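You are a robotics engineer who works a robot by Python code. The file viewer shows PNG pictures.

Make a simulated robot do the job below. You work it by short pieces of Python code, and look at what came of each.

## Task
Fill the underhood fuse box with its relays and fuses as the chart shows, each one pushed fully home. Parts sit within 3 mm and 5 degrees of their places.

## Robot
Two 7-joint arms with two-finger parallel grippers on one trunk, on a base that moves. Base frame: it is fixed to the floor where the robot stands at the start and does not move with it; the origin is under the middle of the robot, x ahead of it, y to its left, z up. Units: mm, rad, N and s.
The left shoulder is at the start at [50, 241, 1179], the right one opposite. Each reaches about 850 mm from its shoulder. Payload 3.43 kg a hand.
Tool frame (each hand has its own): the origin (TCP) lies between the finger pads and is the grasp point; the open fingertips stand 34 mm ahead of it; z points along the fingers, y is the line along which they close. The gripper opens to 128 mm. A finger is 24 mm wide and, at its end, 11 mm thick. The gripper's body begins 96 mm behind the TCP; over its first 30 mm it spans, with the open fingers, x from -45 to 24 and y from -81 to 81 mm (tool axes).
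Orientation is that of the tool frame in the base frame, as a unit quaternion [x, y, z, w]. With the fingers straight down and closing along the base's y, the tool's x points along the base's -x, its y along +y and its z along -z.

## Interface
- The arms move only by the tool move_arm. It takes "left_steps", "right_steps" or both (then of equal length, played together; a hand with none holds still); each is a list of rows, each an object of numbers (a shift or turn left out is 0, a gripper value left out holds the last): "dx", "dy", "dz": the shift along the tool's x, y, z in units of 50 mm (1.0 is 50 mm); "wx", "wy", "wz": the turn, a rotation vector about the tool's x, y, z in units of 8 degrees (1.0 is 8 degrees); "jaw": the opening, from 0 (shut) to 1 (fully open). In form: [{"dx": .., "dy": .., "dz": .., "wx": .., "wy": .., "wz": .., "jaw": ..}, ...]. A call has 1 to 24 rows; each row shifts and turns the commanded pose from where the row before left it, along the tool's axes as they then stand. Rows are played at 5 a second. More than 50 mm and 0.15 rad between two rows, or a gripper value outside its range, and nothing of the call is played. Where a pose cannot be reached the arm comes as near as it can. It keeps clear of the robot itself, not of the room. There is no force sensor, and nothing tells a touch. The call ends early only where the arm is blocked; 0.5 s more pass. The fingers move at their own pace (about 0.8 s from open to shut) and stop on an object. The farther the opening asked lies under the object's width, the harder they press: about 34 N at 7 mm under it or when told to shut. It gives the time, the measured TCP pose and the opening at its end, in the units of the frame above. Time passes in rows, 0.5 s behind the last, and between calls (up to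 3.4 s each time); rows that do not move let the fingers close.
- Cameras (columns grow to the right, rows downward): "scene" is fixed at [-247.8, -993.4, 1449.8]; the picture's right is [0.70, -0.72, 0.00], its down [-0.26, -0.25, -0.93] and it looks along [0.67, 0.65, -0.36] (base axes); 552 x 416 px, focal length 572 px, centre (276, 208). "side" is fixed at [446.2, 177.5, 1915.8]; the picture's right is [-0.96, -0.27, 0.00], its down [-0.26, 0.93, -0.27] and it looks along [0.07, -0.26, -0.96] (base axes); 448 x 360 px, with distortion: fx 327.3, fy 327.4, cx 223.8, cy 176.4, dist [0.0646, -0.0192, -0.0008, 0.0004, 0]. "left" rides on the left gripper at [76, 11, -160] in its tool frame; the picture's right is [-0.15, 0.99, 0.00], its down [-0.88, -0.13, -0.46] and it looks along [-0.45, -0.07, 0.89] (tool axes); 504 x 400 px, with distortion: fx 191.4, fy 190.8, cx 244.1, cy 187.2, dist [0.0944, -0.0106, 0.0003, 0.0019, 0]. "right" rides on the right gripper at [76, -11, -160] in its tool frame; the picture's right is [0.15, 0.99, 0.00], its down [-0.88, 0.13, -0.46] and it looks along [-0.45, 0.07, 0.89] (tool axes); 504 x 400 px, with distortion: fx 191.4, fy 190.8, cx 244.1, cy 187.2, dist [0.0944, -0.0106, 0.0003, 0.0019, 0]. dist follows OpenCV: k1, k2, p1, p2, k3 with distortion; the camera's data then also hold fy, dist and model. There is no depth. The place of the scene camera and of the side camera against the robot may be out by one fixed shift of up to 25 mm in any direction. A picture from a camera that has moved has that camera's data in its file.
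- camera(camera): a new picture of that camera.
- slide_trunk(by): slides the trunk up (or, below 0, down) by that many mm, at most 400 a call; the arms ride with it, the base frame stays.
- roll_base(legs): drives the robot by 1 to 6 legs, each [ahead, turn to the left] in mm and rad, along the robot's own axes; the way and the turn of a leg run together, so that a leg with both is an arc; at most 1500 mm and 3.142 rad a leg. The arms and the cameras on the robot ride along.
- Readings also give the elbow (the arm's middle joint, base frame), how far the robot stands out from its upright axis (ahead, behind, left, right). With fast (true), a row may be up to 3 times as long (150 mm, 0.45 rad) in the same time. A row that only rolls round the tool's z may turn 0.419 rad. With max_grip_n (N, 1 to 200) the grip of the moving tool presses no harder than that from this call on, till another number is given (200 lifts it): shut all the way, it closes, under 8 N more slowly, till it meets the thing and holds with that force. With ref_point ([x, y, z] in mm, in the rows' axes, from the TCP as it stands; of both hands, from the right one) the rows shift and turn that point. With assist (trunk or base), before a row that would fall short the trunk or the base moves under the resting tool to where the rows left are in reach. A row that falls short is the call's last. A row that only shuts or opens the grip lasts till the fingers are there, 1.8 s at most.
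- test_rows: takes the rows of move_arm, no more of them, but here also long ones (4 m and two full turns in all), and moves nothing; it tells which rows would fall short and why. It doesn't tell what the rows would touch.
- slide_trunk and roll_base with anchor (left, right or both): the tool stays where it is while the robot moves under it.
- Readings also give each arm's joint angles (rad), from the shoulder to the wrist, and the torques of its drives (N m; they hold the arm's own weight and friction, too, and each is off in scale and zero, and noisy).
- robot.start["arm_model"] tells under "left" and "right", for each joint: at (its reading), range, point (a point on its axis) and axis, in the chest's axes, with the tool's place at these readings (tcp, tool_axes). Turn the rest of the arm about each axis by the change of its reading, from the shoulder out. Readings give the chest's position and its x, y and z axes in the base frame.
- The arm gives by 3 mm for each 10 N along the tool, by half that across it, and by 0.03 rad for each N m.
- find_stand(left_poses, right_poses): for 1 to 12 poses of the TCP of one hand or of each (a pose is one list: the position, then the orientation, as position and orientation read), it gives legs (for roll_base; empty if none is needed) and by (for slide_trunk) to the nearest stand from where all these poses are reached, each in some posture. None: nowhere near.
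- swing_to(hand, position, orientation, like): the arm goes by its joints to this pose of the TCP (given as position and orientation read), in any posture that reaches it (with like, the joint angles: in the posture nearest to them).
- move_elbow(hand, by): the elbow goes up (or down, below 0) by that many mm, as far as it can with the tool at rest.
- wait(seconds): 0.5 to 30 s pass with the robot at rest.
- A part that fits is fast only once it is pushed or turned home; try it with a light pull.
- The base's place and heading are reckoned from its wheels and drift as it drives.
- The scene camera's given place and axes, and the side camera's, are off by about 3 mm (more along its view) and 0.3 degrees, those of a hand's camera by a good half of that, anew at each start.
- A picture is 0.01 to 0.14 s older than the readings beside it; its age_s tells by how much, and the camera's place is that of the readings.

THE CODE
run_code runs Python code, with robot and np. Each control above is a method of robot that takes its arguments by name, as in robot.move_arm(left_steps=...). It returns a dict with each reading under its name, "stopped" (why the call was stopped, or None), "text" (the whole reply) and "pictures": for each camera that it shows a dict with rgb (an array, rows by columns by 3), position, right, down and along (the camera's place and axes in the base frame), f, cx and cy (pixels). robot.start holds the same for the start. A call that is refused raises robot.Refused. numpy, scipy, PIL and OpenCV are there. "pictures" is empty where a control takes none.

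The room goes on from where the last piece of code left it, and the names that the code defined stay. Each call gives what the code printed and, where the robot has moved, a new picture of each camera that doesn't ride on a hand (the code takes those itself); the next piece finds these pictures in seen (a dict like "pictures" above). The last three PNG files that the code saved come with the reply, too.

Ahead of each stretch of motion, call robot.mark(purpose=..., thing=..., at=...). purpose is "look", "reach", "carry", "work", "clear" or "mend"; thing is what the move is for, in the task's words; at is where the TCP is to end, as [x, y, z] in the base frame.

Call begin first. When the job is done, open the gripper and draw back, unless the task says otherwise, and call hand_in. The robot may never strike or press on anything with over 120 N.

Request:
begin()

```text
The code runs in /workdir/runs/start0.
clock: 0.0
left_position: [433.7, 81.4, 1171.1]
left_orientation: [-0.002, 1.0, -0.001, 0.0]
left_gripper_width: 128.2
left_joint angles: [2.133, 0.393, -1.604, 1.501, 2.082, -1.782, 1.155]
left_joint torques: [12.69, -0.03, 4.5, -2.1, 0.04, -0.15, 0.21]
left_elbow: [298.9, 341.5, 1334.2]
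right_position: [345.4, -274.3, 1240.9]
right_orientation: [0.001, 1.0, 0.0, 0.001]
right_gripper_width: 127.8
right_joint angles: [-0.199, 2.375, 0.763, 1.751, 2.447, -1.766, 0.677]
right_joint torques: [7.02, 5.0, 3.75, -4.59, 0.02, -0.05, 0.03]
right_elbow: [109.7, -445.7, 1403.3]
trunk travel left (down, up): [-350.0, 51.0]
robot x, y, heading: [1.6, -1.2, 0.003]
stands out: [478.0, 280.0, 402.0, 521.0]
chest position: [-0.0, 0.1, 1179.8]
chest axes: [[1.0, 0.0, 0.0], [0.0, 1.0, 0.0], [0.0, 0.0, 1.0]]
at 0 s; pictures: scene, side
```

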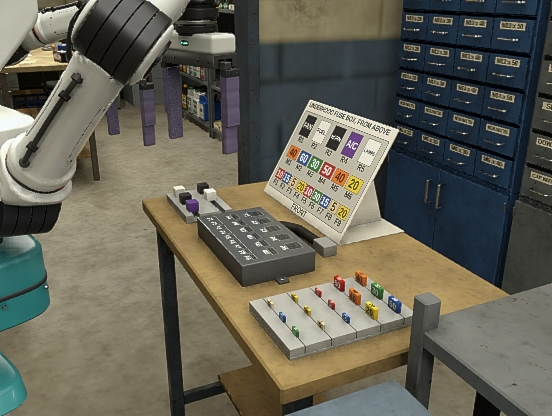

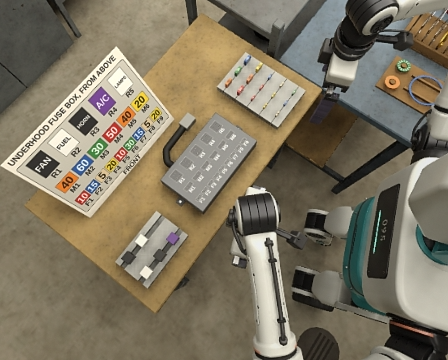

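```python
import cv2, json, os
from PIL import Image
print(robot.start.keys())
print({k:v for k,v in robot.start.items() if k not in('pictures','text')})
def save(p,name,s=2,box=None):
    a=p['rgb'] if isinstance(p,dict) else p
    if box: a=a[box[1]:box[3],box[0]:box[2]]
    a=cv2.resize(a,None,fx=s,fy=s,interpolation=cv2.INTER_CUBIC)
    Image.fromarray(a).save(name)
P0={}
for c in ['scene','side','left','right']:
    r=robot.camera(camera=c)
    P0[c]=r['pictures'][c]
    print(c,{k:v for k,v in P0[c].items() if k!='rgb'})
save(P0['scene'],'a.png',4,(140,80,440,380))
save(P0['left'],'b.png',2)
save(P0['right'],'c.png',2)
```

```text
dict_keys(['stopped', 'text', 'clock', 'left_position', 'left_orientation', 'left_gripper_width', 'left_joint angles', 'left_joint torques', 'left_elbow', 'right_position', 'right_orientation', 'right_gripper_width', 'right_joint angles', 'right_joint torques', 'right_elbow', 'trunk travel left (down, up)', 'robot x, y, heading', 'stands out', 'chest position', 'chest axes', 'pictures', 'arm_model'])
{'stopped': None, 'clock': 0.0, 'left_position': [433.7, 81.4, 1171.1], 'left_orientation': [-0.002, 1.0, -0.001, 0.0], 'left_gripper_width': 128.2, 'left_joint angles': [2.133, 0.393, -1.604, 1.501, 2.082, -1.782, 1.155], 'left_joint torques': [12.69, -0.03, 4.5, -2.1, 0.04, -0.15, 0.21], 'left_elbow': [298.9, 341.5, 1334.2], 'right_position': [345.4, -274.3, 1240.9], 'right_orientation': [0.001, 1.0, 0.0, 0.001], 'right_gripper_width': 127.8, 'right_joint angles': [-0.199, 2.375, 0.763, 1.751, 2.447, -1.766, 0.677], 'right_joint torques': [7.02, 5.0, 3.75, -4.59, 0.02, -0.05, 0.03], 'right_elbow': [109.7, -445.7, 1403.3], 'trunk travel left (down, up)': [-350.0, 51.0], 'robot x, y, heading': [1.6, -1.2, 0.003], 'stands out': [478.0, 280.0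, 402.0, 521.0], 'chest position': [-0.0, 0.1, 1179.8], 'chest axes': [[1.0, 0.0, 0.0], [0.0, 1.0, 0.0], [0.0, 0.0, 1.0]], 'arm_model': {'left': {'at': [2.13227, 0.392, -1.60361, 1.50029, 2.08165, -1.78128, 1.15611], 'range': [[-1.15192, 2.96706], [-0.40143, 2.56563], [-2.56563, 2.56563], [0.03491, 2.51327], [-2.86234, 2.86234], [-2.00713, 2.00713], [-3.00197, 3.00197]], 'point': [[50.0, 176.8, 0.0], [50.0, 241.2, 0.0], [122.8, 276.7, 45.8], [299.3, 341.1, 156.0], [352.4, 264.2, 185.7], [433.0, 81.7, 228.5], [433.0, 81.7, 173.5]], 'axis': [[0.0, -1.0, 0.0], [-0.5324, 0.0, 0.8465], [-0.7823, -0.3821, -0.492], [0.5215, 0.0303, -0.8527], [-0.395, 0.8944, -0.2098], [-0.9147, -0.4041, -0.0004], [-0.0007, 0.0006, 1.0]], 'slides': [False, False, False, False, False, False, False], 'tcp': [433.1, 81.6, -7.5], 'tool_axes': [[-1.0, -0.0014, -0.0007], [-0.0014, 1.0, -0.0006], [0.0007, -0.0006, -1.0]]}, 'right': {'at': [-0.19914, 2.37539, 0.76306, 1.75144, 2.44678, -1.7661, 0.67806], 'range': [[-1.15192, 2.96706], [-0.40143, 2.56563], [-2.56563, 2.56563], [0.03491, 2.51327], [-2.86234, 2.86234], [-2.00713, 2.00713], [-3.00197, 3.00197]], 'point': [[50.0, -176.7, 0.0], [50.0, -241.1, 0.0], [63.3, -305.6, 65.7], [110.2, -446.1, 225.5], [189.3, -399.0, 259.3], [345.3, -273.6, 299.0], [345.3, -273.6, 244.0]], 'axis': [[0.0, -1.0, 0.0], [-0.9802, 0.0, 0.1978], [0.1425, -0.6934, 0.7063], [-0.5785, 0.5207, 0.6279], [0.7645, 0.6145, 0.1947], [0.6265, -0.7794, 0.0001], [0.0006, 0.0003, -1.0]], 'slides': [False, False, False, False, False, False, False], 'tcp': [345.4, -273.6, 63.0], 'tool_axes': [[-1.0, 0.001, -0.0006], [0.001, 1.0, 0.0003], [0.0006, 0.0003, -1.0]]}}}
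scene {'position': array([-247.8, -993.4, 1449.8]), 'right': array([ 0.6966, -0.7174,  0.    ]), 'down': array([-0.259 , -0.2515, -0.9326]), 'along': array([ 0.669 ,  0.6497, -0.361 ]), 'f': 571.5, 'cx': 276.0, 'cy': 208.0, 'age_s': 0.041}
side {'position': array([ 446.2,  177.5, 1915.8]), 'right': array([-0.9617, -0.2741,  0.    ]), 'down': array([-0.264 ,  0.9263, -0.2689]), 'along': array([ 0.0737, -0.2586, -0.9632]), 'f': 327.3, 'cx': 223.8, 'cy': 176.4, 'fy': 327.4, 'dist': array([ 0.0646, -0.0192, -0.0008,  0.0004,  0.    ]), 'model': 'radial', 'age_s': 0.023}
left {'position': array([ 357.6,   92.3, 1331.8]), 'right': array([ 0.1445,  0.9895, -0.0024]), 'down': array([ 0.8806, -0.1275,  0.4564]), 'along': array([ 0.4512, -0.0681, -0.8898]), 'f': 191.4, 'cx': 244.1, 'cy': 187.2, 'fy': 190.8, 'dist': array([ 0.0944, -0.0106,  0.0003,  0.0019,  0.    ]), 'model': 'radial', 'age_s': 0.024}
right {'position': array([ 270.4, -285.3, 1401.6]), 'right': array([-0.1448,  0.9895, -0.001 ]), 'down': array([0.8806, 0.1294, 0.4558]), 'along': array([ 0.4512,  0.0651, -0.8901]), 'f': 191.4, 'cx': 244.1, 'cy': 187.2, 'fy': 190.8, 'dist': array([ 0.0944, -0.0106,  0.0003,  0.0019,  0.    ]), 'model': 'radial', 'age_s': 0.021}
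at 0 s; pictures: a.png, b.png, c.png
```

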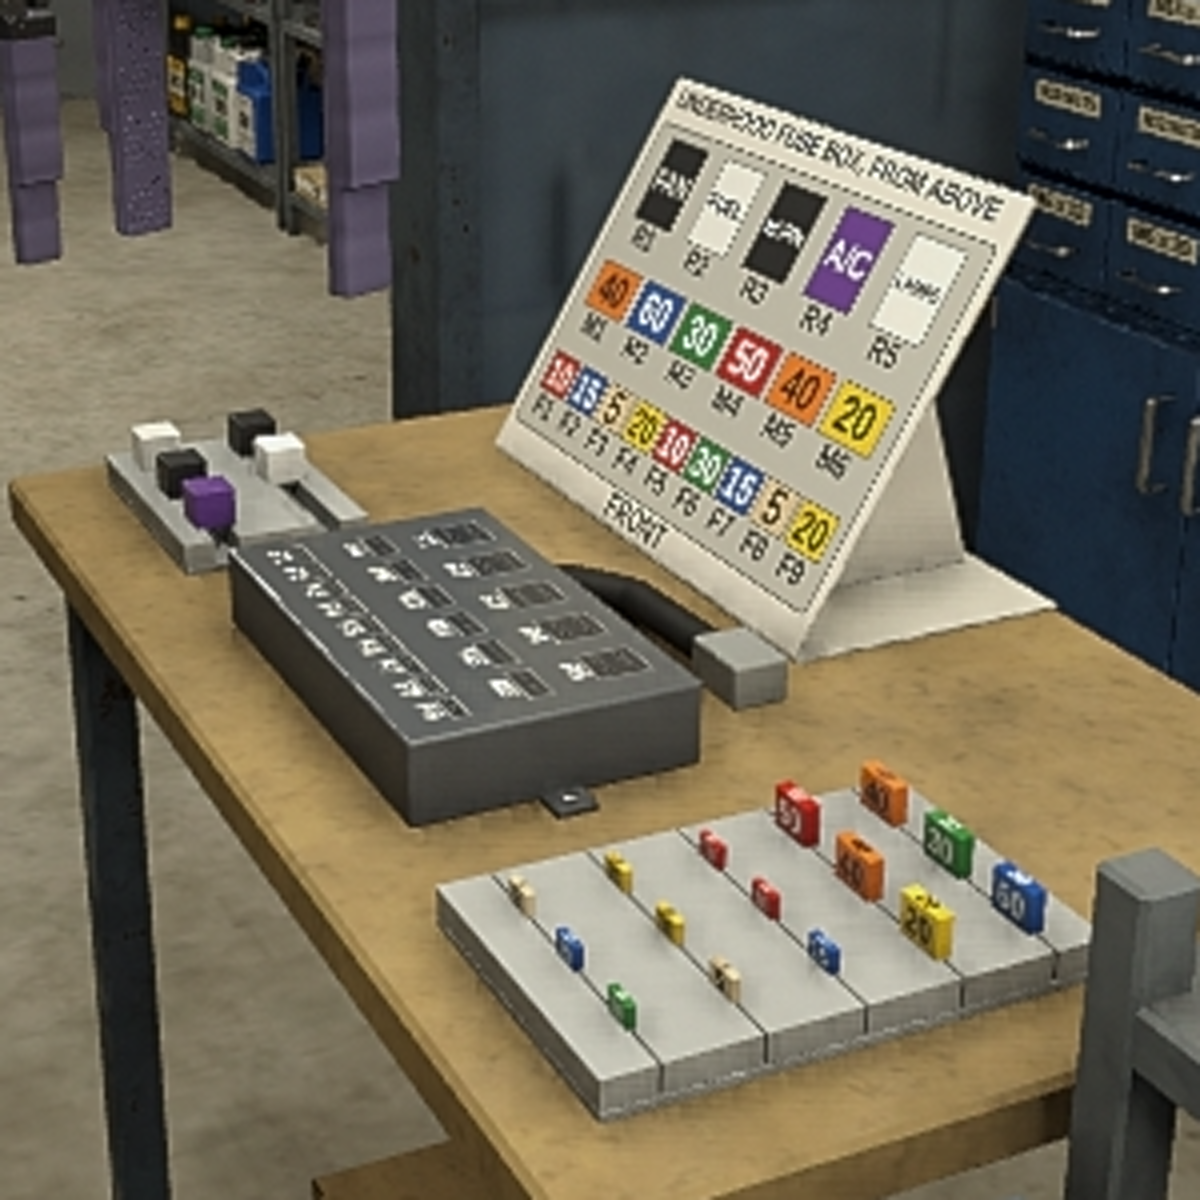

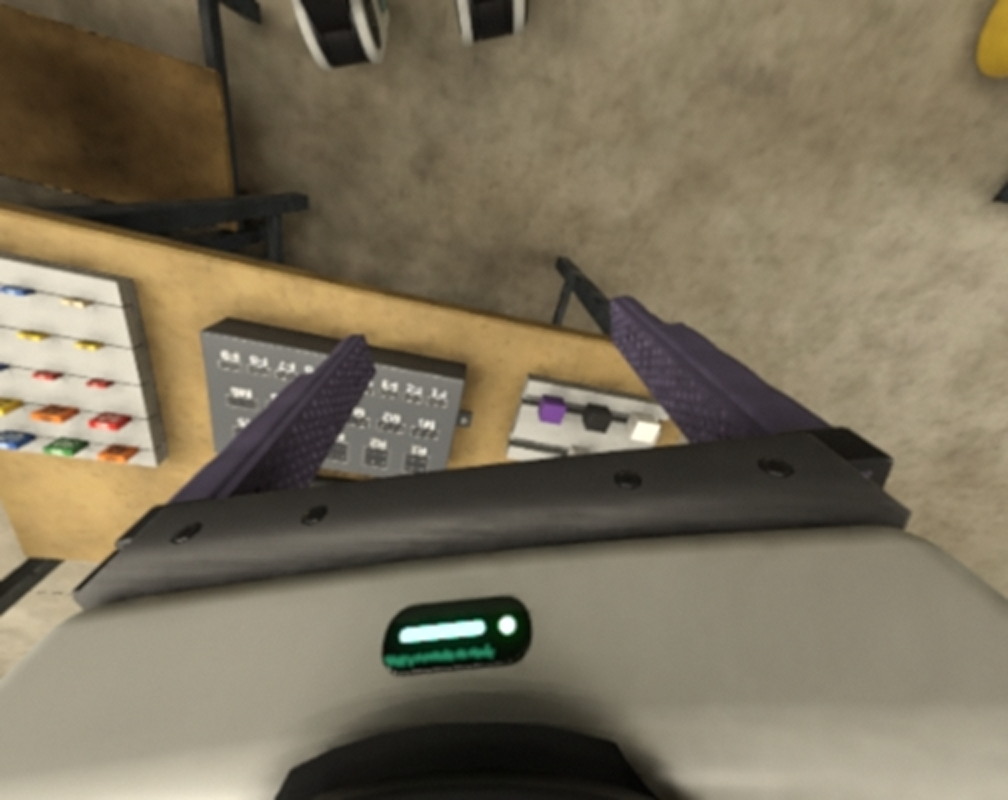

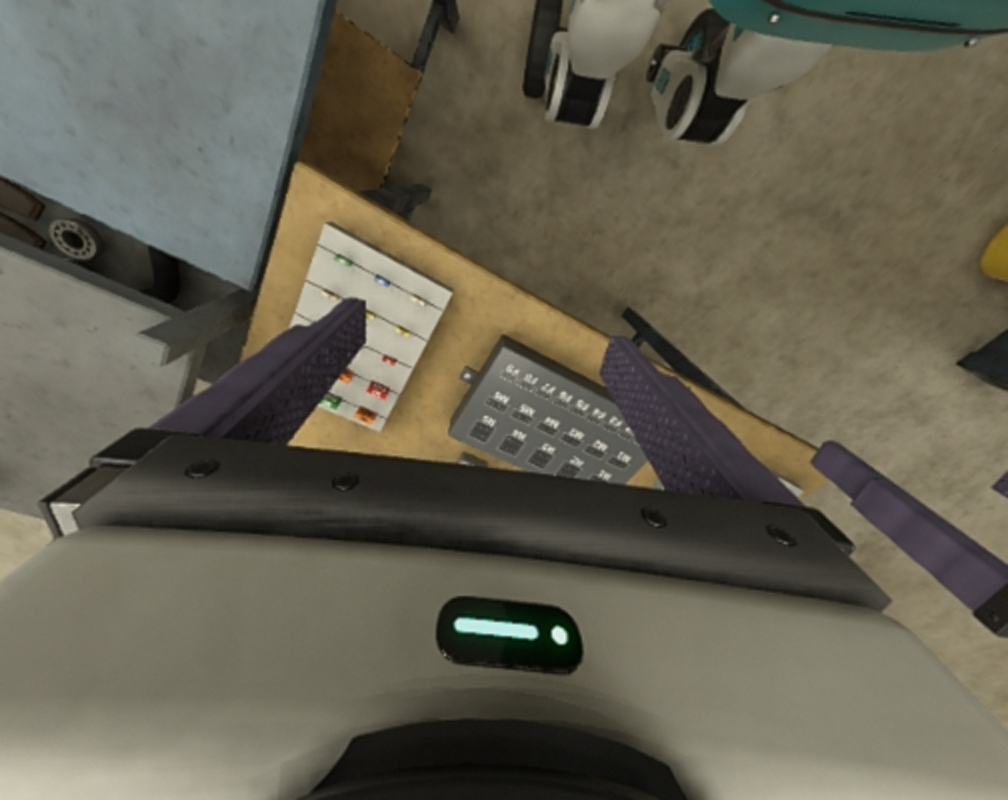

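```python
save(P0['side'],'a.png',5,(100,30,330,310))
save(P0['side'],'b.png',6,(0,30,190,230))
save(P0['scene'],'c.png',8,(260,90,410,250))
print(robot.start['text'])
```

```text
clock: 0.0
left_position: [433.7, 81.4, 1171.1]
left_orientation: [-0.002, 1.0, -0.001, 0.0]
left_gripper_width: 128.2
left_joint angles: [2.133, 0.393, -1.604, 1.501, 2.082, -1.782, 1.155]
left_joint torques: [12.69, -0.03, 4.5, -2.1, 0.04, -0.15, 0.21]
left_elbow: [298.9, 341.5, 1334.2]
right_position: [345.4, -274.3, 1240.9]
right_orientation: [0.001, 1.0, 0.0, 0.001]
right_gripper_width: 127.8
right_joint angles: [-0.199, 2.375, 0.763, 1.751, 2.447, -1.766, 0.677]
right_joint torques: [7.02, 5.0, 3.75, -4.59, 0.02, -0.05, 0.03]
right_elbow: [109.7, -445.7, 1403.3]
trunk travel left (down, up): [-350.0, 51.0]
robot x, y, heading: [1.6, -1.2, 0.003]
stands out: [478.0, 280.0, 402.0, 521.0]
chest position: [-0.0, 0.1, 1179.8]
chest axes: [[1.0, 0.0, 0.0], [0.0, 1.0, 0.0], [0.0, 0.0, 1.0]]
at 0 s; pictures: a.png, b.png, c.png
```

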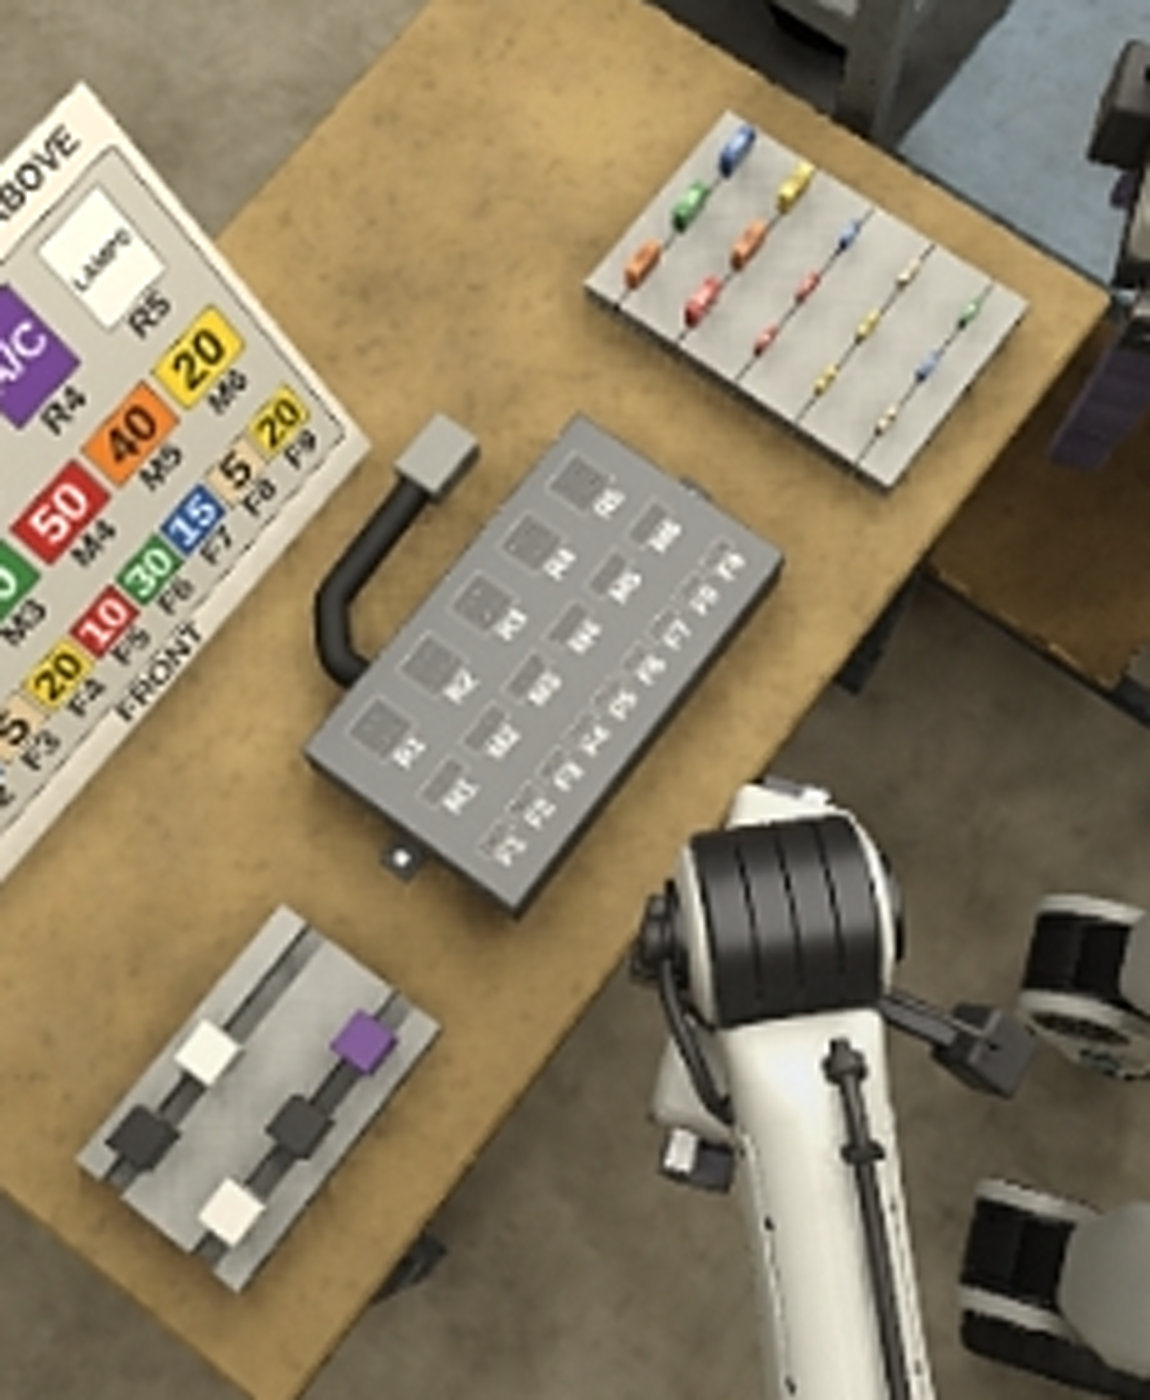

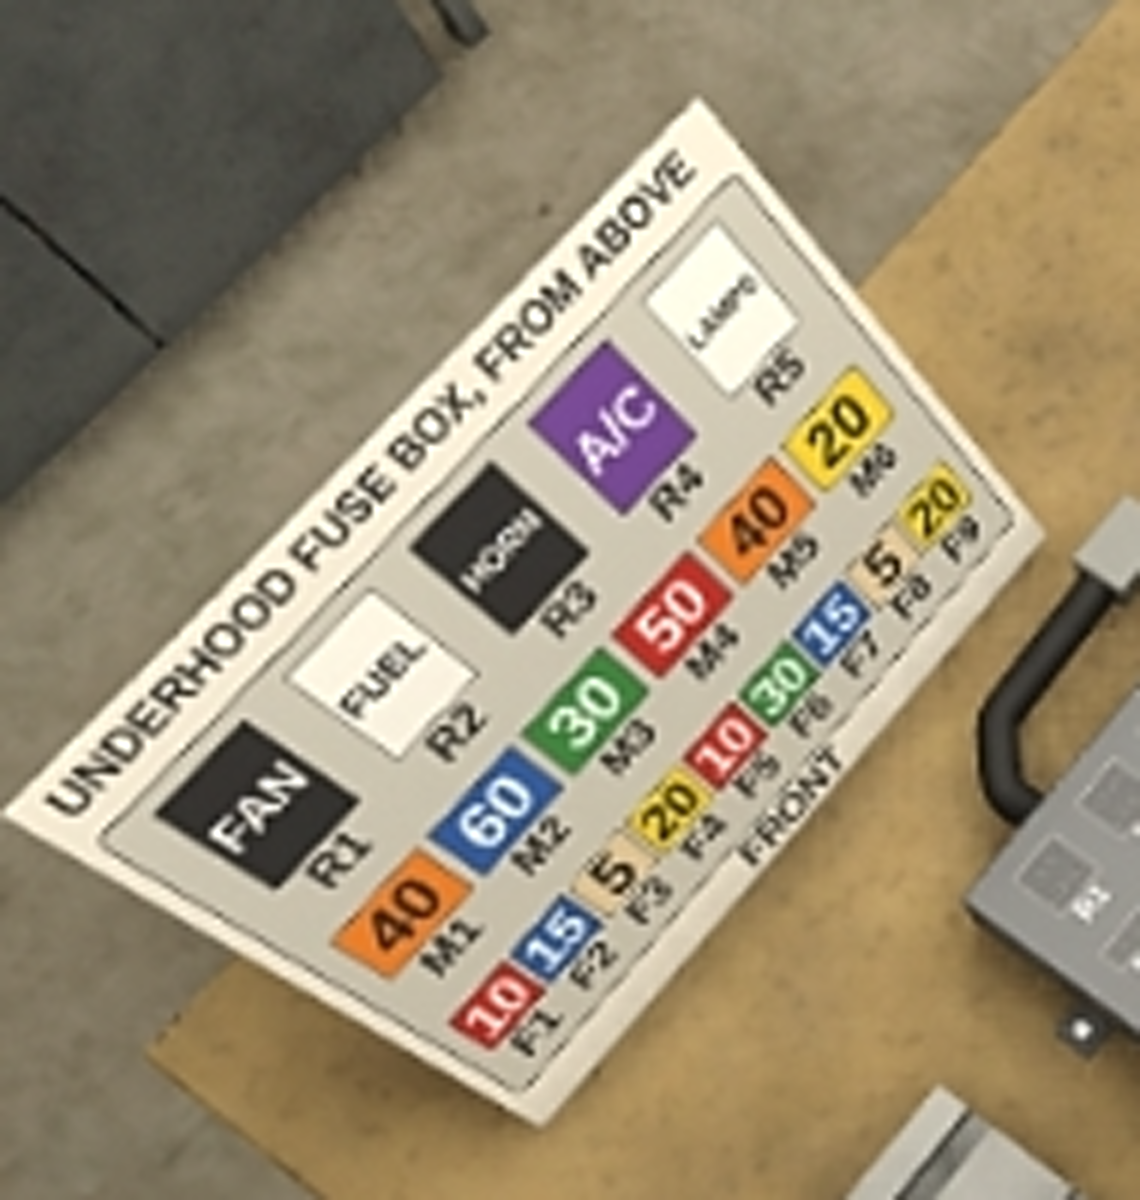

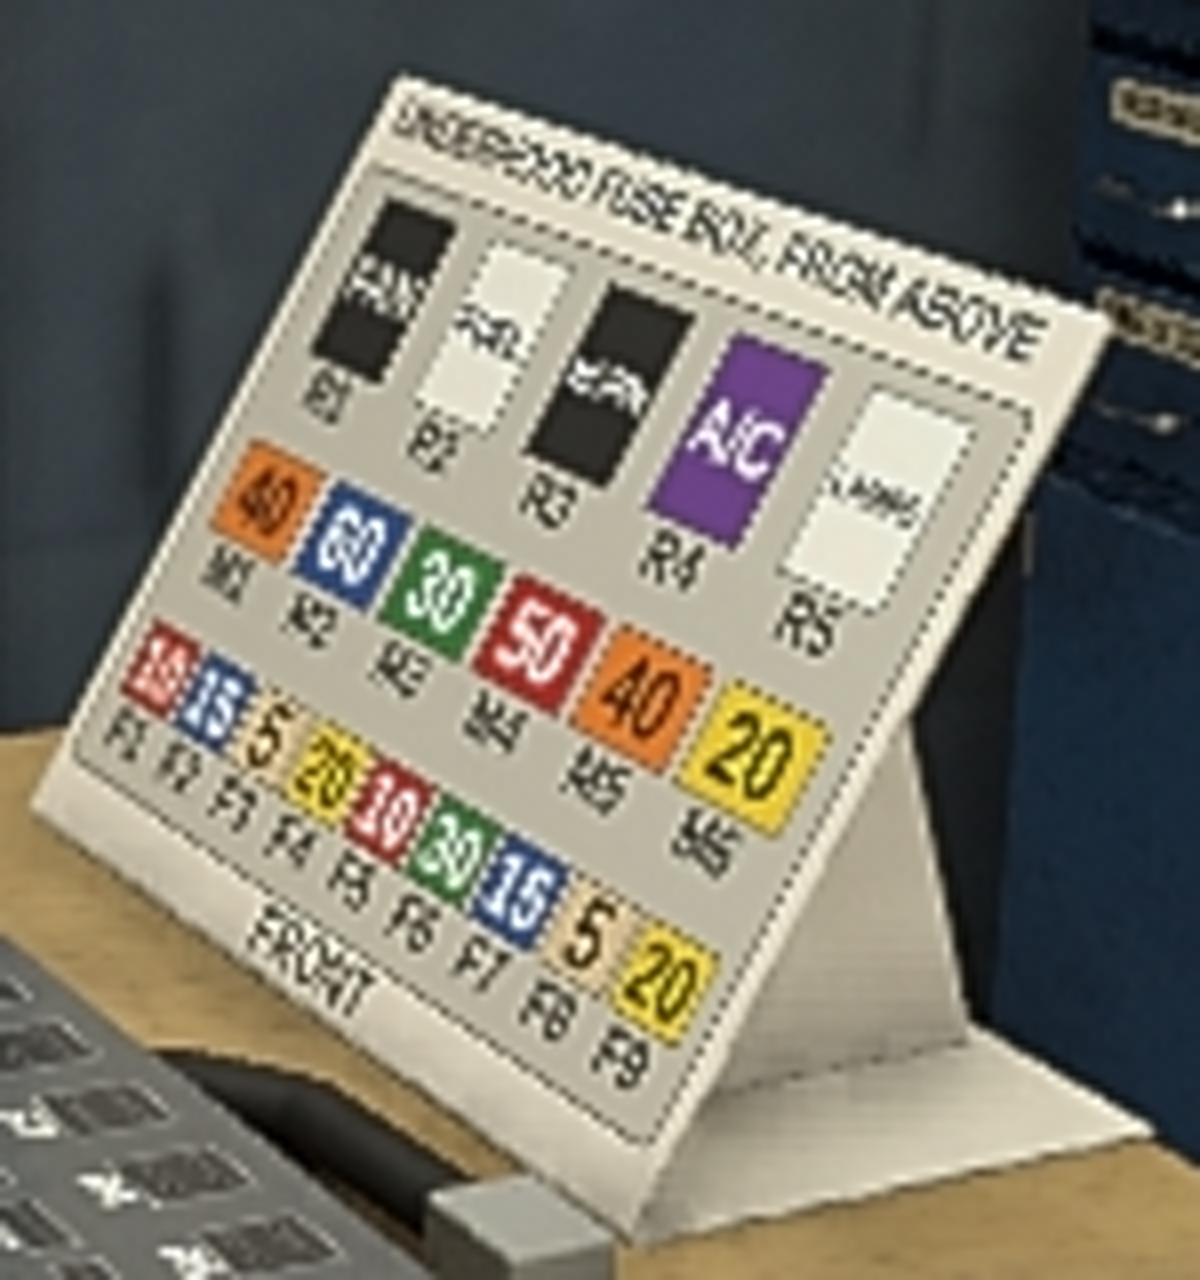

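```python
from scipy.spatial.transform import Rotation as Rot
from scipy.optimize import least_squares
np.set_printoptions(precision=2,suppress=True,linewidth=160)
def camR(p):
    M=np.array([p['right'],p['down'],p['along']],float)
    u,s,vt=np.linalg.svd(M); return u@vt
def K(p): return np.array([[p['f'],0,p['cx']],[0,p.get('fy',p['f']),p['cy']],[0,0,1.]])
def Dd(p): return np.array(p.get('dist',np.zeros(5)),float)
def proj(p,X):
    X=np.atleast_2d(np.array(X,float)); c=(X-p['position'])@camR(p).T
    x=c[:,0]/c[:,2]; y=c[:,1]/c[:,2]; k1,k2,p1,p2,k3=Dd(p); r2=x*x+y*y
    f=1+k1*r2+k2*r2**2+k3*r2**3
    xd=x*f+2*p1*x*y+p2*(r2+2*x*x); yd=y*f+p1*(r2+2*y*y)+2*p2*x*y
    return np.c_[xd*p['f']+p['cx'],yd*p.get('fy',p['f'])+p['cy']]
def ray(p,uv):
    uv=np.array(uv,float).reshape(-1,1,2)
    n=cv2.undistortPointsIter(uv,K(p),Dd(p),None,None,(3,50,1e-9)).reshape(-1,2)
    d=np.c_[n,np.ones(len(n))]@camR(p)
    return d/np.linalg.norm(d,axis=1,keepdims=True)
def onz(p,uv,z):
    d=ray(p,uv); o=np.array(p['position'],float)
    return o+d*((z-o[2])/d[:,2])[:,None]
def tri(obs):
    A=np.zeros((3,3));b=np.zeros(3)
    for p,uv in obs:
        d=ray(p,uv)[0]; M=np.eye(3)-np.outer(d,d); A+=M; b+=M@p['position']
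    X=np.linalg.solve(A,b)
    return X,[np.round(proj(p,X)[0]-uv,1) for p,uv in obs]
sc=lambda u,v:(140+(u+.5)/4-.5,80+(v+.5)/4-.5)
sd=lambda u,v:(100+(u+.5)/5-.5,30+(v+.5)/5-.5)
h2=lambda u,v:((u+.5)/2-.5,(v+.5)/2-.5)
pts={'box FL':((230,550),(516,905)),'box FR':((411,742),(785,553)),'box BR':((701,682),(580,413)),'box BL':((483,508),(305,752)),
'tray FL':((437,888),(890,488)),'tray FR':((601,1083),(1028,303)),
'rt FR':((188,548),(441,1026)),'rt FL':((106,456),(238,1290)),'rt BR':((368,516),(285,905)),
'purple':((209,485),(364,1041)),'blue60':((1018,874),(738,146)),'green':((621,990),(970,310)),
'table FL':((10,483),(270,1410))}
for k,(a,b) in pts.items():
    print(k,*tri([(P0['scene'],sc(*a)),(P0['side'],sd(*b))]))
print('hands')
print('box FR',*tri([(P0['left'],h2(203,332)),(P0['right'],h2(503,338))]))
print('tray FL',*tri([(P0['left'],h2(120,280)),(P0['right'],h2(452,292))]))
print('tray BL',*tri([(P0['left'],h2(157,465)),(P0['right'],h2(381,430))]))
sd2=lambda u,v:((u+.5)/6-.5,30+(v+.5)/6-.5)
sc2=lambda u,v:(260+(u+.5)/8-.5,90+(v+.5)/8-.5)
for k,(a,b) in {'chart TL':((400,72),(3,812)),'TR':((1115,315),(697,97)),'BL':((32,805),(542,1127)),'BR':((635,1240),(1045,537))}.items():
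    print(k,*tri([(P0['scene'],sc2(*a)),(P0['side'],sd2(*b))]))
```

```text
box FL [547.92  37.59 928.68] [array([ 2.7, -0.7]), array([1.4, 1.7])]
box FR [ 448.96 -229.55  928.68] [array([ 2.5, -0.8]), array([1. , 1.3])]
box BR [ 604.15 -287.8   928.94] [array([ 2.1, -0.9]), array([0.8, 1.3])]
box BL [704.08 -19.51 928.29] [array([ 1.7, -0.6]), array([0.9, 1.2])]
tray FL [ 393.5  -306.22  899.24] [array([ 2.5, -0.8]), array([0.9, 1.2])]
tray FR [ 334.83 -465.69  898.57] [array([ 2.9, -1. ]), array([0.8, 1.2])]
rt FR [574.04 116.8  899.76] [array([ 2.3, -0.5]), array([1.3, 1.5])]
rt FL [639.61 293.84 901.62] [array([ 2.7, -0.5]), array([1.7, 2.1])]
rt BR [689.49  72.76 902.2 ] [array([ 2.2, -0.7]), array([1.2, 1.6])]
purple [611.26 139.6  927.32] [array([ 2.4, -0.6]), array([1.4, 1.7])]
blue60 [ 557.74 -515.01  922.89] [array([ 1.7, -0.9]), array([0.4, 0.9])]
green [ 373.31 -440.81  913.58] [array([ 2.5, -0.9]), array([0.8, 1.1])]
table FL [601.45 355.2  875.51] [array([ 3.8, -0.5]), array([2.4, 2.9])]
hands
box FR [ 462.35 -239.74  920.87] [array([-0.3, -2.7]), array([-0.6,  2.1])]
tray FL [ 409.28 -314.35  897.92] [array([0.1, 0.5]), array([ 0.1, -0.4])]
tray BL [ 645.25 -402.06  902.69] [array([ 0. , -0.3]), array([-0.1,  0.3])]
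chart TL [1021.68   95.49 1149.26] [array([ 1.9, -1.2]), array([1.8, 2.3])]
TR [ 881.82 -296.56 1146.6 ] [array([ 1.5, -1.2]), array([0.8, 1.6])]
BL [883.88 147.94 887.42] [array([ 2.2, -0.9]), array([1.4, 1.8])]
BR [ 742.54 -245.52  882.52] [array([ 1.8, -0.9]), array([0.8, 1.2])]
at 0 s; pictures: none, as the robot has not moved
```

```python
save(P0['side'],'a.png',4,(200,0,448,360))
save(P0['scene'],'b.png',2.5)
S=P0['side'];C=P0['scene']
print('blue corner',tri([(P0['scene'],(393,380)),(P0['right'],h2(250,290))]))
print('table FR',onz(P0['right'],h2(297,162),875),onz(S,sd(1112,297),875))
print('wheels',onz(S,[(302,218),(306,240),(293,275),(293,298)],80))
print('wheels',onz(P0['right'],[h2(575,125),h2(715,142)],60))
print('post',tri([(C,(428,298)),(P0['right'],h2(160,343))]))
```

```text
blue corner (array([ 457.25, -592.44,  845.52]), [array([ 5.4, -3.6]), array([ 2.6, -2.9])])
table FR [[ 293.61 -508.2   875.  ]] [[ 280.43 -504.48  875.  ]]
wheels [[  99.35 -202.78   80.  ]
 [  53.2   -90.31   80.  ]
 [  82.26  108.51   80.  ]
 [  58.12  220.12   80.  ]]
wheels [[116.98 -60.48  60.  ]
 [110.3  345.14  60.  ]]
post (array([ 488.9 , -615.41,  992.34]), [array([ 1.1, -1. ]), array([ 0.9, -0.8])])
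at 0 s; pictures: a.png, b.png
```

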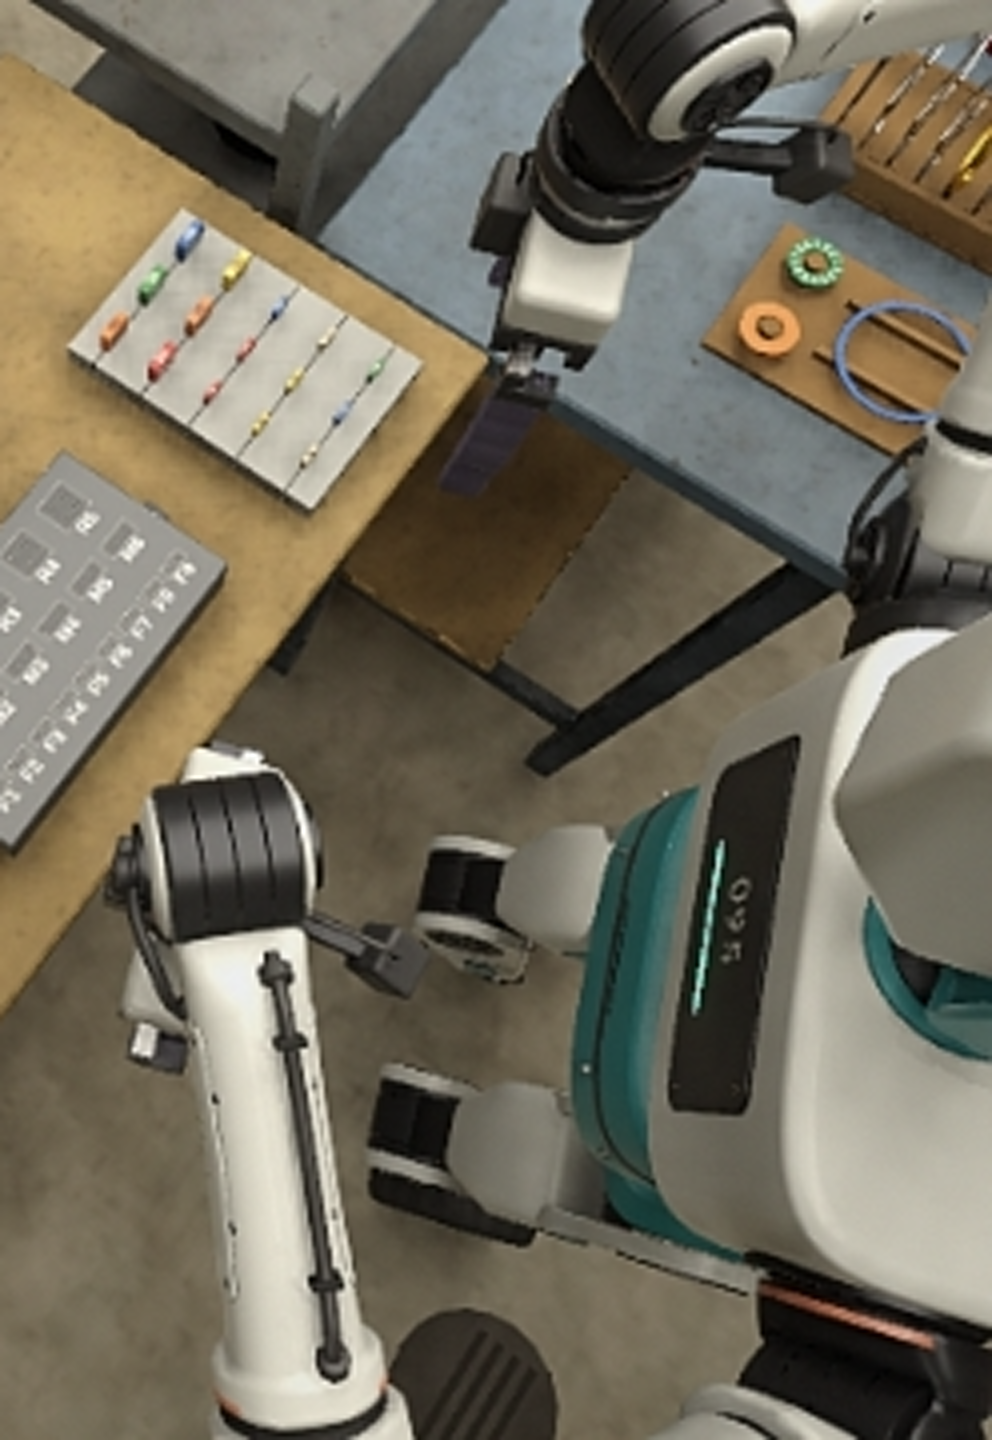

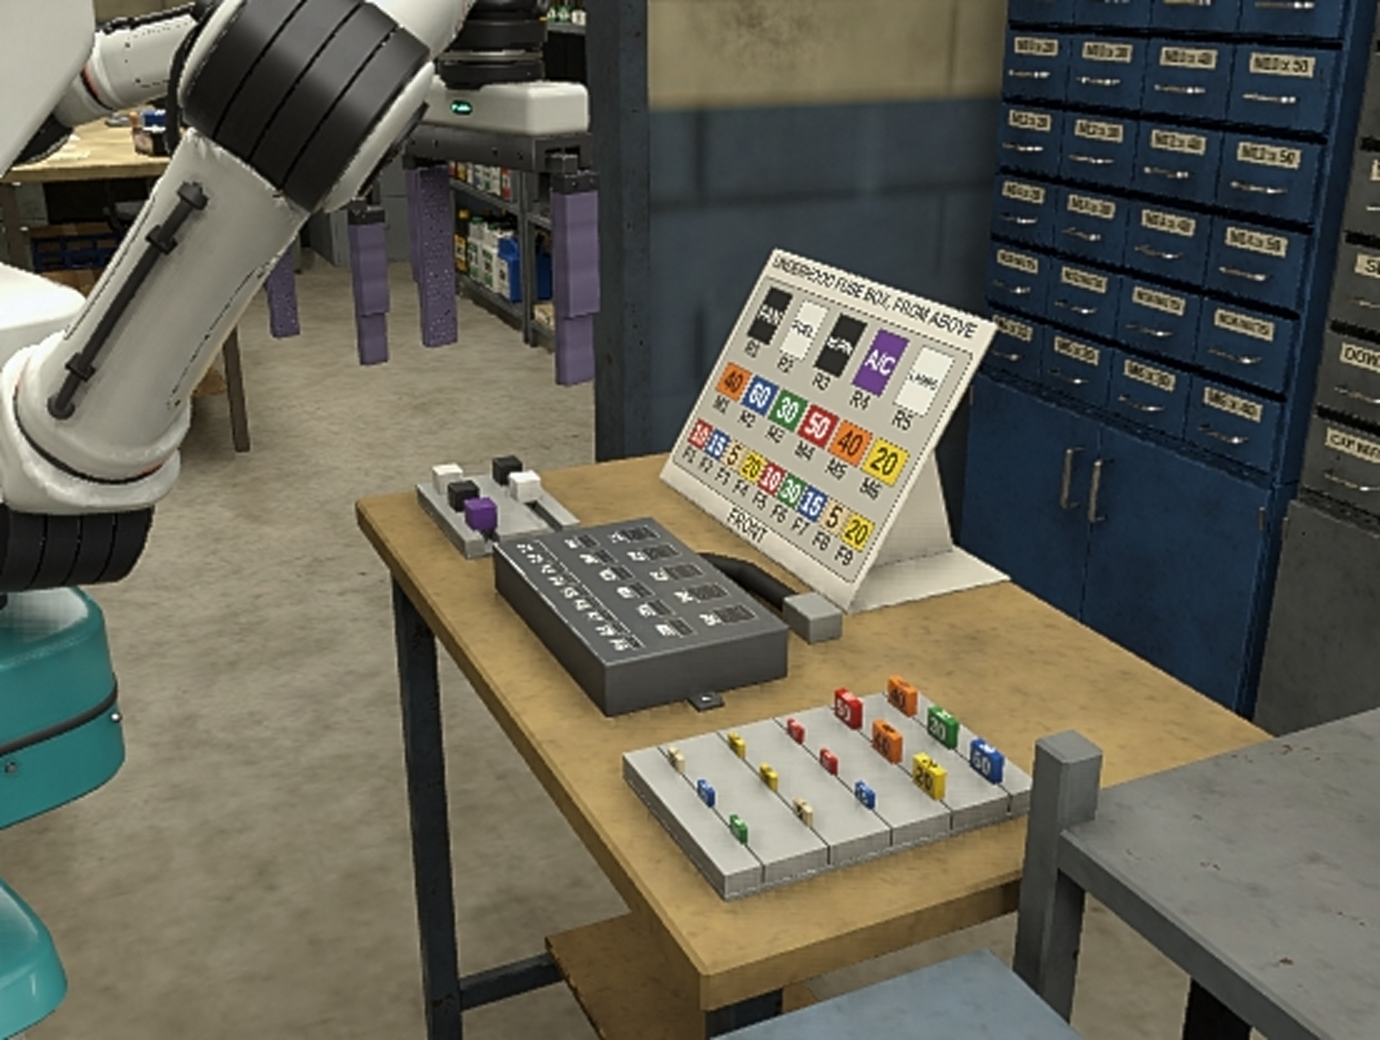

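```python
AM=robot.start['arm_model']
def fk(side,q):
    m=AM[side]; R=np.eye(3); t=np.zeros(3); pts=[]
    for i in range(7):
        p=np.array(m['point'][i]); a=np.array(m['axis'][i]); a=a/np.linalg.norm(a)
        pts.append(R@p+t)
        Ri=Rot.from_rotvec(a*(q[i]-m['at'][i])).as_matrix()
        t=t+R@(p-Ri@p); R=R@Ri
    return R@np.array(m['tcp'])+t, R@np.array(m['tool_axes']).T, pts
def ik(side,p,Rt,q0):
    m=AM[side]; lo,hi=np.array(m['range']).T
    def f(q):
        a,b,_=fk(side,q); return np.r_[(a-p),200*Rot.from_matrix(b@Rt.T).as_rotvec(),0.5*(q-q0)]
    r=least_squares(f,np.clip(q0,lo+.01,hi-.01),bounds=(lo,hi)); return r.x,np.linalg.norm(r.fun[:6])
RA=np.array([[0,1,0],[1,0,0],[0,0,-1.]]).T; RB=np.array([[0,-1,0],[-1,0,0],[0,0,-1.]]).T
u0,v0=181,33
for side,Rt,L in [('left',RA,[(545,470),(615,470),(545,340),(655,182),(655,-26)]),('right',RB,[(720,-300),(720,-190),(520,-300),(520,-190),(600,183),(600,-26),(545,195),(545,-38)])]:
    q=np.array(AM[side]['at'])
    for u,v in L:
        q,e=ik(side,np.array([u-u0,v-v0,960-1180.]),Rt,q); print(side,u,v,q,round(e,2),fk(side,q)[2][3])
```

```text
left 545 470 [ 1.89  1.52 -1.85  1.97  1.6  -1.6  -1.12] 0.0 [ 85.46 549.7    6.  ]
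left 615 470 [ 1.85  1.3  -1.85  1.71  1.64 -1.54 -1.17] 0.0 [149.67 534.5   22.48]
left 545 340 [ 1.86  1.25 -1.84  2.17  1.65 -1.53 -0.67] 0.0 [162.15 529.47  28.07]
left 655 182 [ 1.76  0.6  -1.77  1.69  1.72 -1.46 -0.5 ] 0.0 [312.44 400.72  46.33]
left 655 -26 [ 1.72 -0.02 -1.72  1.24  1.76 -1.47 -0.34] 0.0 [356.79 216.64  41.75]
right 720 -300 [-1.07  2.42  0.78  1.37  2.04 -1.24 -1.15] 0.0 [ 269.83 -434.69  103.44]
right 720 -190 [-1.15  2.57  0.96  1.44  1.98 -1.25 -0.88] 3.74 [ 300.3  -396.26   98.85]
right 520 -300 [-0.94  1.78  0.94  2.23  1.67 -1.49 -0.74] 0.0 [ 122.67 -540.63   38.7 ]
right 520 -190 [-1.04  2.16  1.04  2.28  1.74 -1.33 -0.36] 0.0 [ 216.79 -488.73   85.79]
right 600 183 [-1.15  2.57  1.18  2.1   1.75 -0.7  -0.12] 185.95 [ 299.76 -394.44  102.98]
right 600 -26 [-1.15  2.57  1.16  1.98  1.82 -1.12 -0.27] 43.98 [ 299.86 -394.61  102.49]
right 545 195 [-1.15  2.57  1.21  2.2   1.73 -0.7  -0.01] 188.06 [ 299.66 -394.28  103.46]
right 545 -38 [-1.15  2.57  1.19  2.12  1.8  -1.18 -0.13] 26.87 [ 299.74 -394.4   103.1 ]
at 0 s; pictures: none, as the robot has not moved
```

```python
q=np.array([1.8,1.0,-1.8,1.7,1.7,-1.5,-0.8])
for u,v in [(720,-300),(720,-190),(520,-300),(520,-190),(600,183),(600,-26),(545,195),(545,-38)]:
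    q,e=ik('right',np.array([u-u0,v-v0,960-1180.]),RB,np.array([1.9,1.0,-1.9,1.7,1.7,-1.5,-0.8])); print(u,v,q,round(e,2),fk('right',q)[2][3])
# joint-space path from the present posture
q0=np.array(AM['right']['at'])
q1,e=ik('right',np.array([620-u0,-200-v0,1060-1180.]),RB,np.array([2.1,1.0,-1.9,1.7,1.7,-1.5,-0.8]))
print(q1,e)
for s in np.linspace(0,1,11):
    a,b,pts=fk('right',q0+(q1-q0)*s); print(round(s,1),a,b[:,2],pts[3])
import inspect
print([m for m in dir(robot) if not m.startswith('_')])
```

```text
720 -300 [ 1.8   0.84 -1.88  1.37  1.75 -1.47 -1.07] 0.0 [ 267.25 -458.74   43.93]
720 -190 [ 1.78  0.64 -1.85  1.42  1.76 -1.45 -0.83] 0.0 [ 305.94 -410.13   49.19]
520 -300 [ 1.94  1.38 -1.91  2.23  1.64 -1.55 -0.73] 0.0 [ 123.12 -542.28   21.02]
520 -190 [ 1.91  1.02 -1.89  2.28  1.69 -1.44 -0.35] 0.0 [ 219.04 -496.16   53.55]
600 183 [ 1.75 -0.28 -1.75  1.12  1.83 -1.44 -0.21] 0.0 [ 338.74 -137.82   49.62]
600 -26 [ 1.82  0.4  -1.81  1.79  1.77 -1.39 -0.22] 0.0 [ 335.48 -343.21   67.62]
545 195 [ 1.79 -0.29 -1.74  1.29  1.84 -1.41 -0.03] 0.0 [ 335.63 -134.22   59.09]
545 -38 [ 1.85  0.47 -1.81  2.02  1.75 -1.36 -0.06] 0.0 [ 325.74 -363.55   73.97]
[ 2.09  0.85 -1.87  1.82  1.92 -1.59 -0.65] 0.0003807820500910392
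0.0 [ 345.4 -273.6   63. ] [ 0.  0. -1.] [ 110.2 -446.1  225.5]
0.1 [ 339.65 -344.45   61.44] [ 0.08  0.09 -0.99] [  61.66 -481.71  196.14]
0.2 [ 331.5  -395.89   39.53] [ 0.14  0.2  -0.97] [  29.72 -511.02  152.42]
0.3 [ 331.09 -421.31    3.1 ] [ 0.17  0.32 -0.93] [  18.52 -532.85  101.93]
0.4 [ 342.39 -418.98  -37.49] [ 0.16  0.43 -0.89] [  28.89 -546.39   53.39]
0.5 [ 362.6  -392.32  -72.62] [ 0.12  0.51 -0.85] [  58.13 -551.27   15.13]
0.6 [ 385.06 -349.28  -97.31] [ 0.05  0.54 -0.84] [ 100.49 -547.55   -6.24]
0.7 [ 403.74 -300.81 -112.03] [-0.02  0.51 -0.86] [ 148.21 -535.73   -6.95]
0.8 [ 416.75 -258.8  -120.17] [-0.06  0.4  -0.91] [ 192.83 -516.63   13.44]
0.9 [ 426.94 -233.79 -123.75] [-0.06  0.23 -0.97] [ 226.52 -491.33   52.18]
1.0 [ 439. -233. -120.] [ 0.  0. -1.] [ 243.27 -460.97  103.93]
['Refused', 'start']
at 0 s; pictures: none, as the robot has not moved
```

```python
robot.mark(purpose="reach",thing="fuse box and its relays",at=[625,-80,1171])
r=robot.roll_base(legs=[[150,0],[45,-0.357]])
print(r['text'])
P1={}
for c in ['scene','side','left','right']:
    rr=robot.camera(camera=c); P1[c]=rr['pictures'][c]
P1r=rr
print(rr['text'])
save(P1['left'],'b.png',2);save(P1['right'],'c.png',2)
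```

```text
clock: 2.8
left_position: [626.6, -84.0, 1171.9]
left_orientation: [0.177, 0.984, -0.001, 0.001]
left_gripper_width: 128.2
left_joint angles: [2.131, 0.393, -1.602, 1.501, 2.08, -1.78, 1.157]
left_joint torques: [12.15, 0.02, 4.76, -2.11, 0.08, -0.17, 0.22]
left_elbow: [591.5, 203.8, 1333.9]
right_position: [420.5, -385.5, 1241.8]
right_orientation: [0.179, 0.984, 0.0, 0.0]
right_gripper_width: 127.8
right_joint angles: [-0.199, 2.375, 0.763, 1.751, 2.447, -1.766, 0.677]
right_joint torques: [7.39, 4.47, 3.71, -4.38, 0.01, -0.11, 0.01]
right_elbow: [138.9, -465.8, 1403.6]
trunk travel left (down, up): [-350.0, 51.0]
robot x, y, heading: [196.5, -8.1, -0.355]
stands out: [478.0, 280.0, 401.0, 521.0]
chest position: [192.8, -7.4, 1179.4]
chest axes: [[0.9366, -0.3504, 0.0], [0.3504, 0.9366, 0.0002], [-0.0001, -0.0002, 1.0]]
taken
at 3 s; pictures: scene, side, b.png, c.png
```

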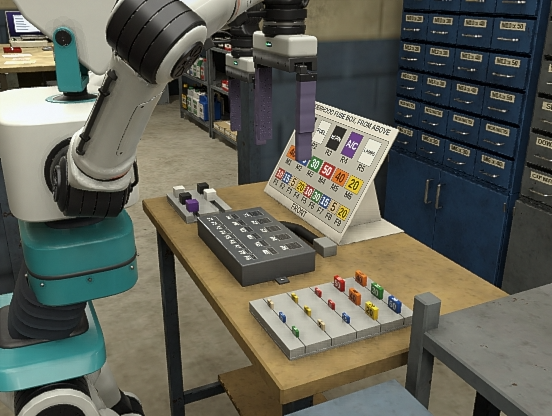

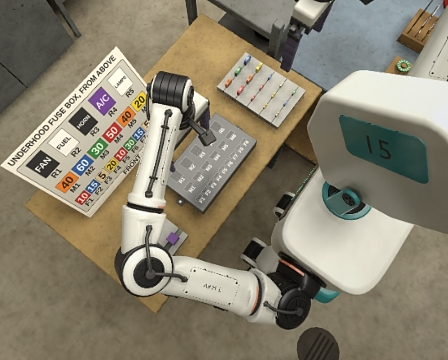

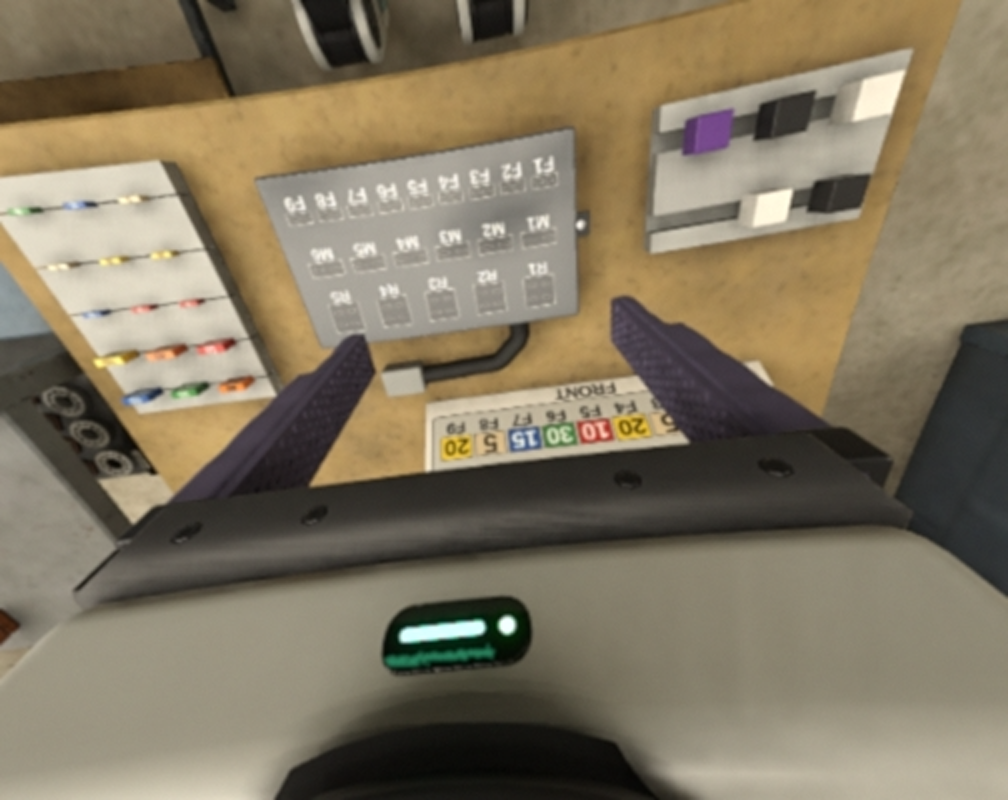

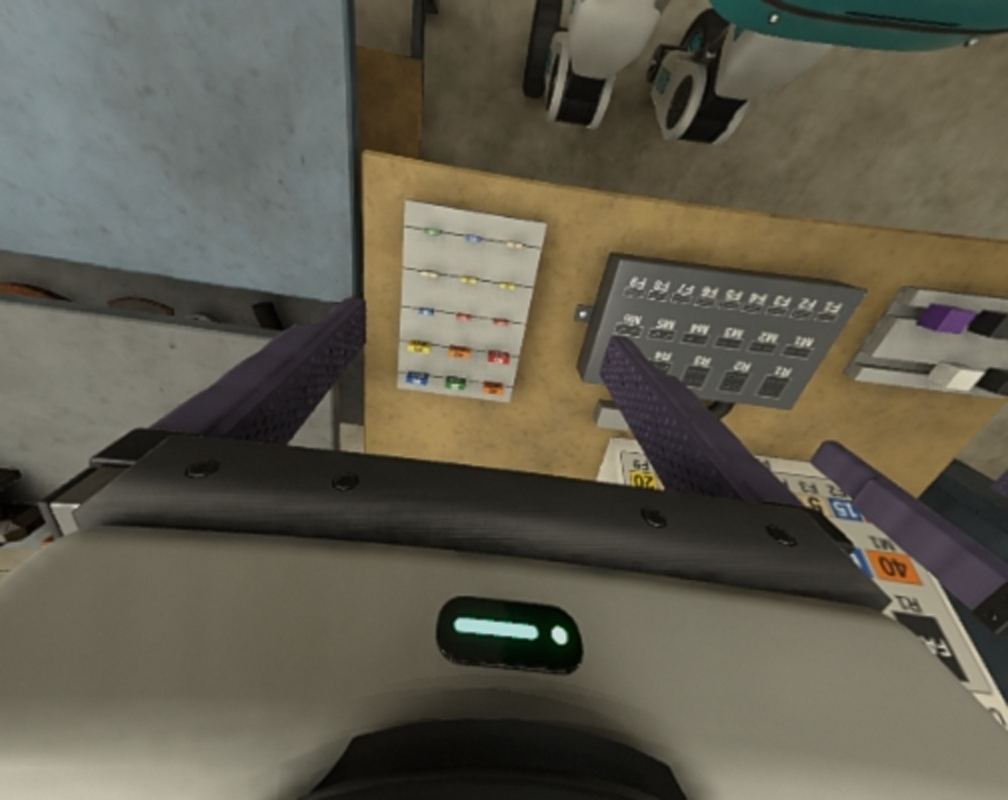

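```python
TH=-0.356
W=Rot.from_euler('z',TH).as_matrix()   # bench frame -> base frame
def tob(X): return np.array(X,float)@W.T
def tot(X): return np.array(X,float)@W
def benchcam(p):
    q=dict(p)
    for k in('position','right','down','along'): q[k]=tot(p[k])
    return q
def ortho(p,z,u0,u1,v0,v1,s=4,img=None,interp=cv2.INTER_CUBIC):
    # picture: up = +u, right = -v
    us=u1-(np.arange(int((u1-u0)*s))+.5)/s; vs=v1-(np.arange(int((v1-v0)*s))+.5)/s
    V,U=np.meshgrid(vs,us); X=np.c_[U.ravel(),V.ravel(),np.full(U.size,z)]
    uv=proj(p,X).astype(np.float32)
    return cv2.remap(p['rgb'] if img is None else img,uv[:,0].reshape(U.shape),uv[:,1].reshape(U.shape),interp)
def grid(im,u0,u1,v0,v1,s,step=20):
    im=im.copy()
    for u in range(int(np.ceil(u0/step))*step,int(u1)+1,step):
        y=int(round((u1-u)*s-.5)); cv2.line(im,(0,y),(12,y),(255,0,0),1); cv2.putText(im,str(u),(14,y+4),0,.4,(255,0,0),1)
    for v in range(int(np.ceil(v0/step))*step,int(v1)+1,step):
        x=int(round((v1-v)*s-.5)); cv2.line(im,(x,0),(x,12),(255,0,0),1); cv2.putText(im,str(v),(x-12,24),0,.4,(255,0,0),1)
    return im
L1=benchcam(P1['left']);R1=benchcam(P1['right'])
for k,(a,b) in {'box FL':((574,127),(866,289)),'box FR':((256,179),(611,253)),'box BL':((578,314),(791,409)),'screw':((581,225),(None,None)),
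 'tray FL':((161,161),(546,223)),'rt FR':((661,104),(901,287)),'rt BR':((651,233),(860,363)),'purple':((712,129),(950,317)),'tan':((131,198),(514,243))}.items():
    if b[0]: print(k,*tri([(L1,h2(*a)),(R1,h2(*b))]))
B=(500,700,-90,250)
Image.fromarray(np.vstack([grid(ortho(c,925,*B,s=3),*B,3) for c in(L1,R1)])).save('a.png')
B=(480,680,280,540)
Image.fromarray(grid(ortho(L1,927,*B,s=4),*B,4)).save('b.png')
B=(470,770,-360,-130)
Image.fromarray(grid(ortho(R1,912,*B,s=4),*B,4)).save('c.png')
```

```text
box FL [517.57 229.12 926.32] [array([-0.2,  0.8]), array([ 0.4, -0.4])]
box FR [514.64 -66.57 910.29] [array([-0. , -0.1]), array([-0. ,  0.1])]
box BL [684.59 227.52 929.25] [array([-0. ,  0.2]), array([ 0.1, -0.2])]
tray FL [ 491.85 -150.28  899.57] [array([0.1, 0.4]), array([ 0.1, -0.3])]
rt FR [514.46 317.86 875.69] [array([-1.,  3.]), array([ 1.9, -1.5])]
rt BR [620.06 312.43 892.47] [array([ 0. , -0.1]), array([-0.,  0.])]
purple [539.95 347.86 917.45] [array([-0.4,  0.9]), array([ 0.6, -0.4])]
tan [ 518.06 -185.47  910.89] [array([0.1, 0.2]), array([ 0.1, -0.2])]
at 3 s; pictures: a.png, b.png, c.png
```

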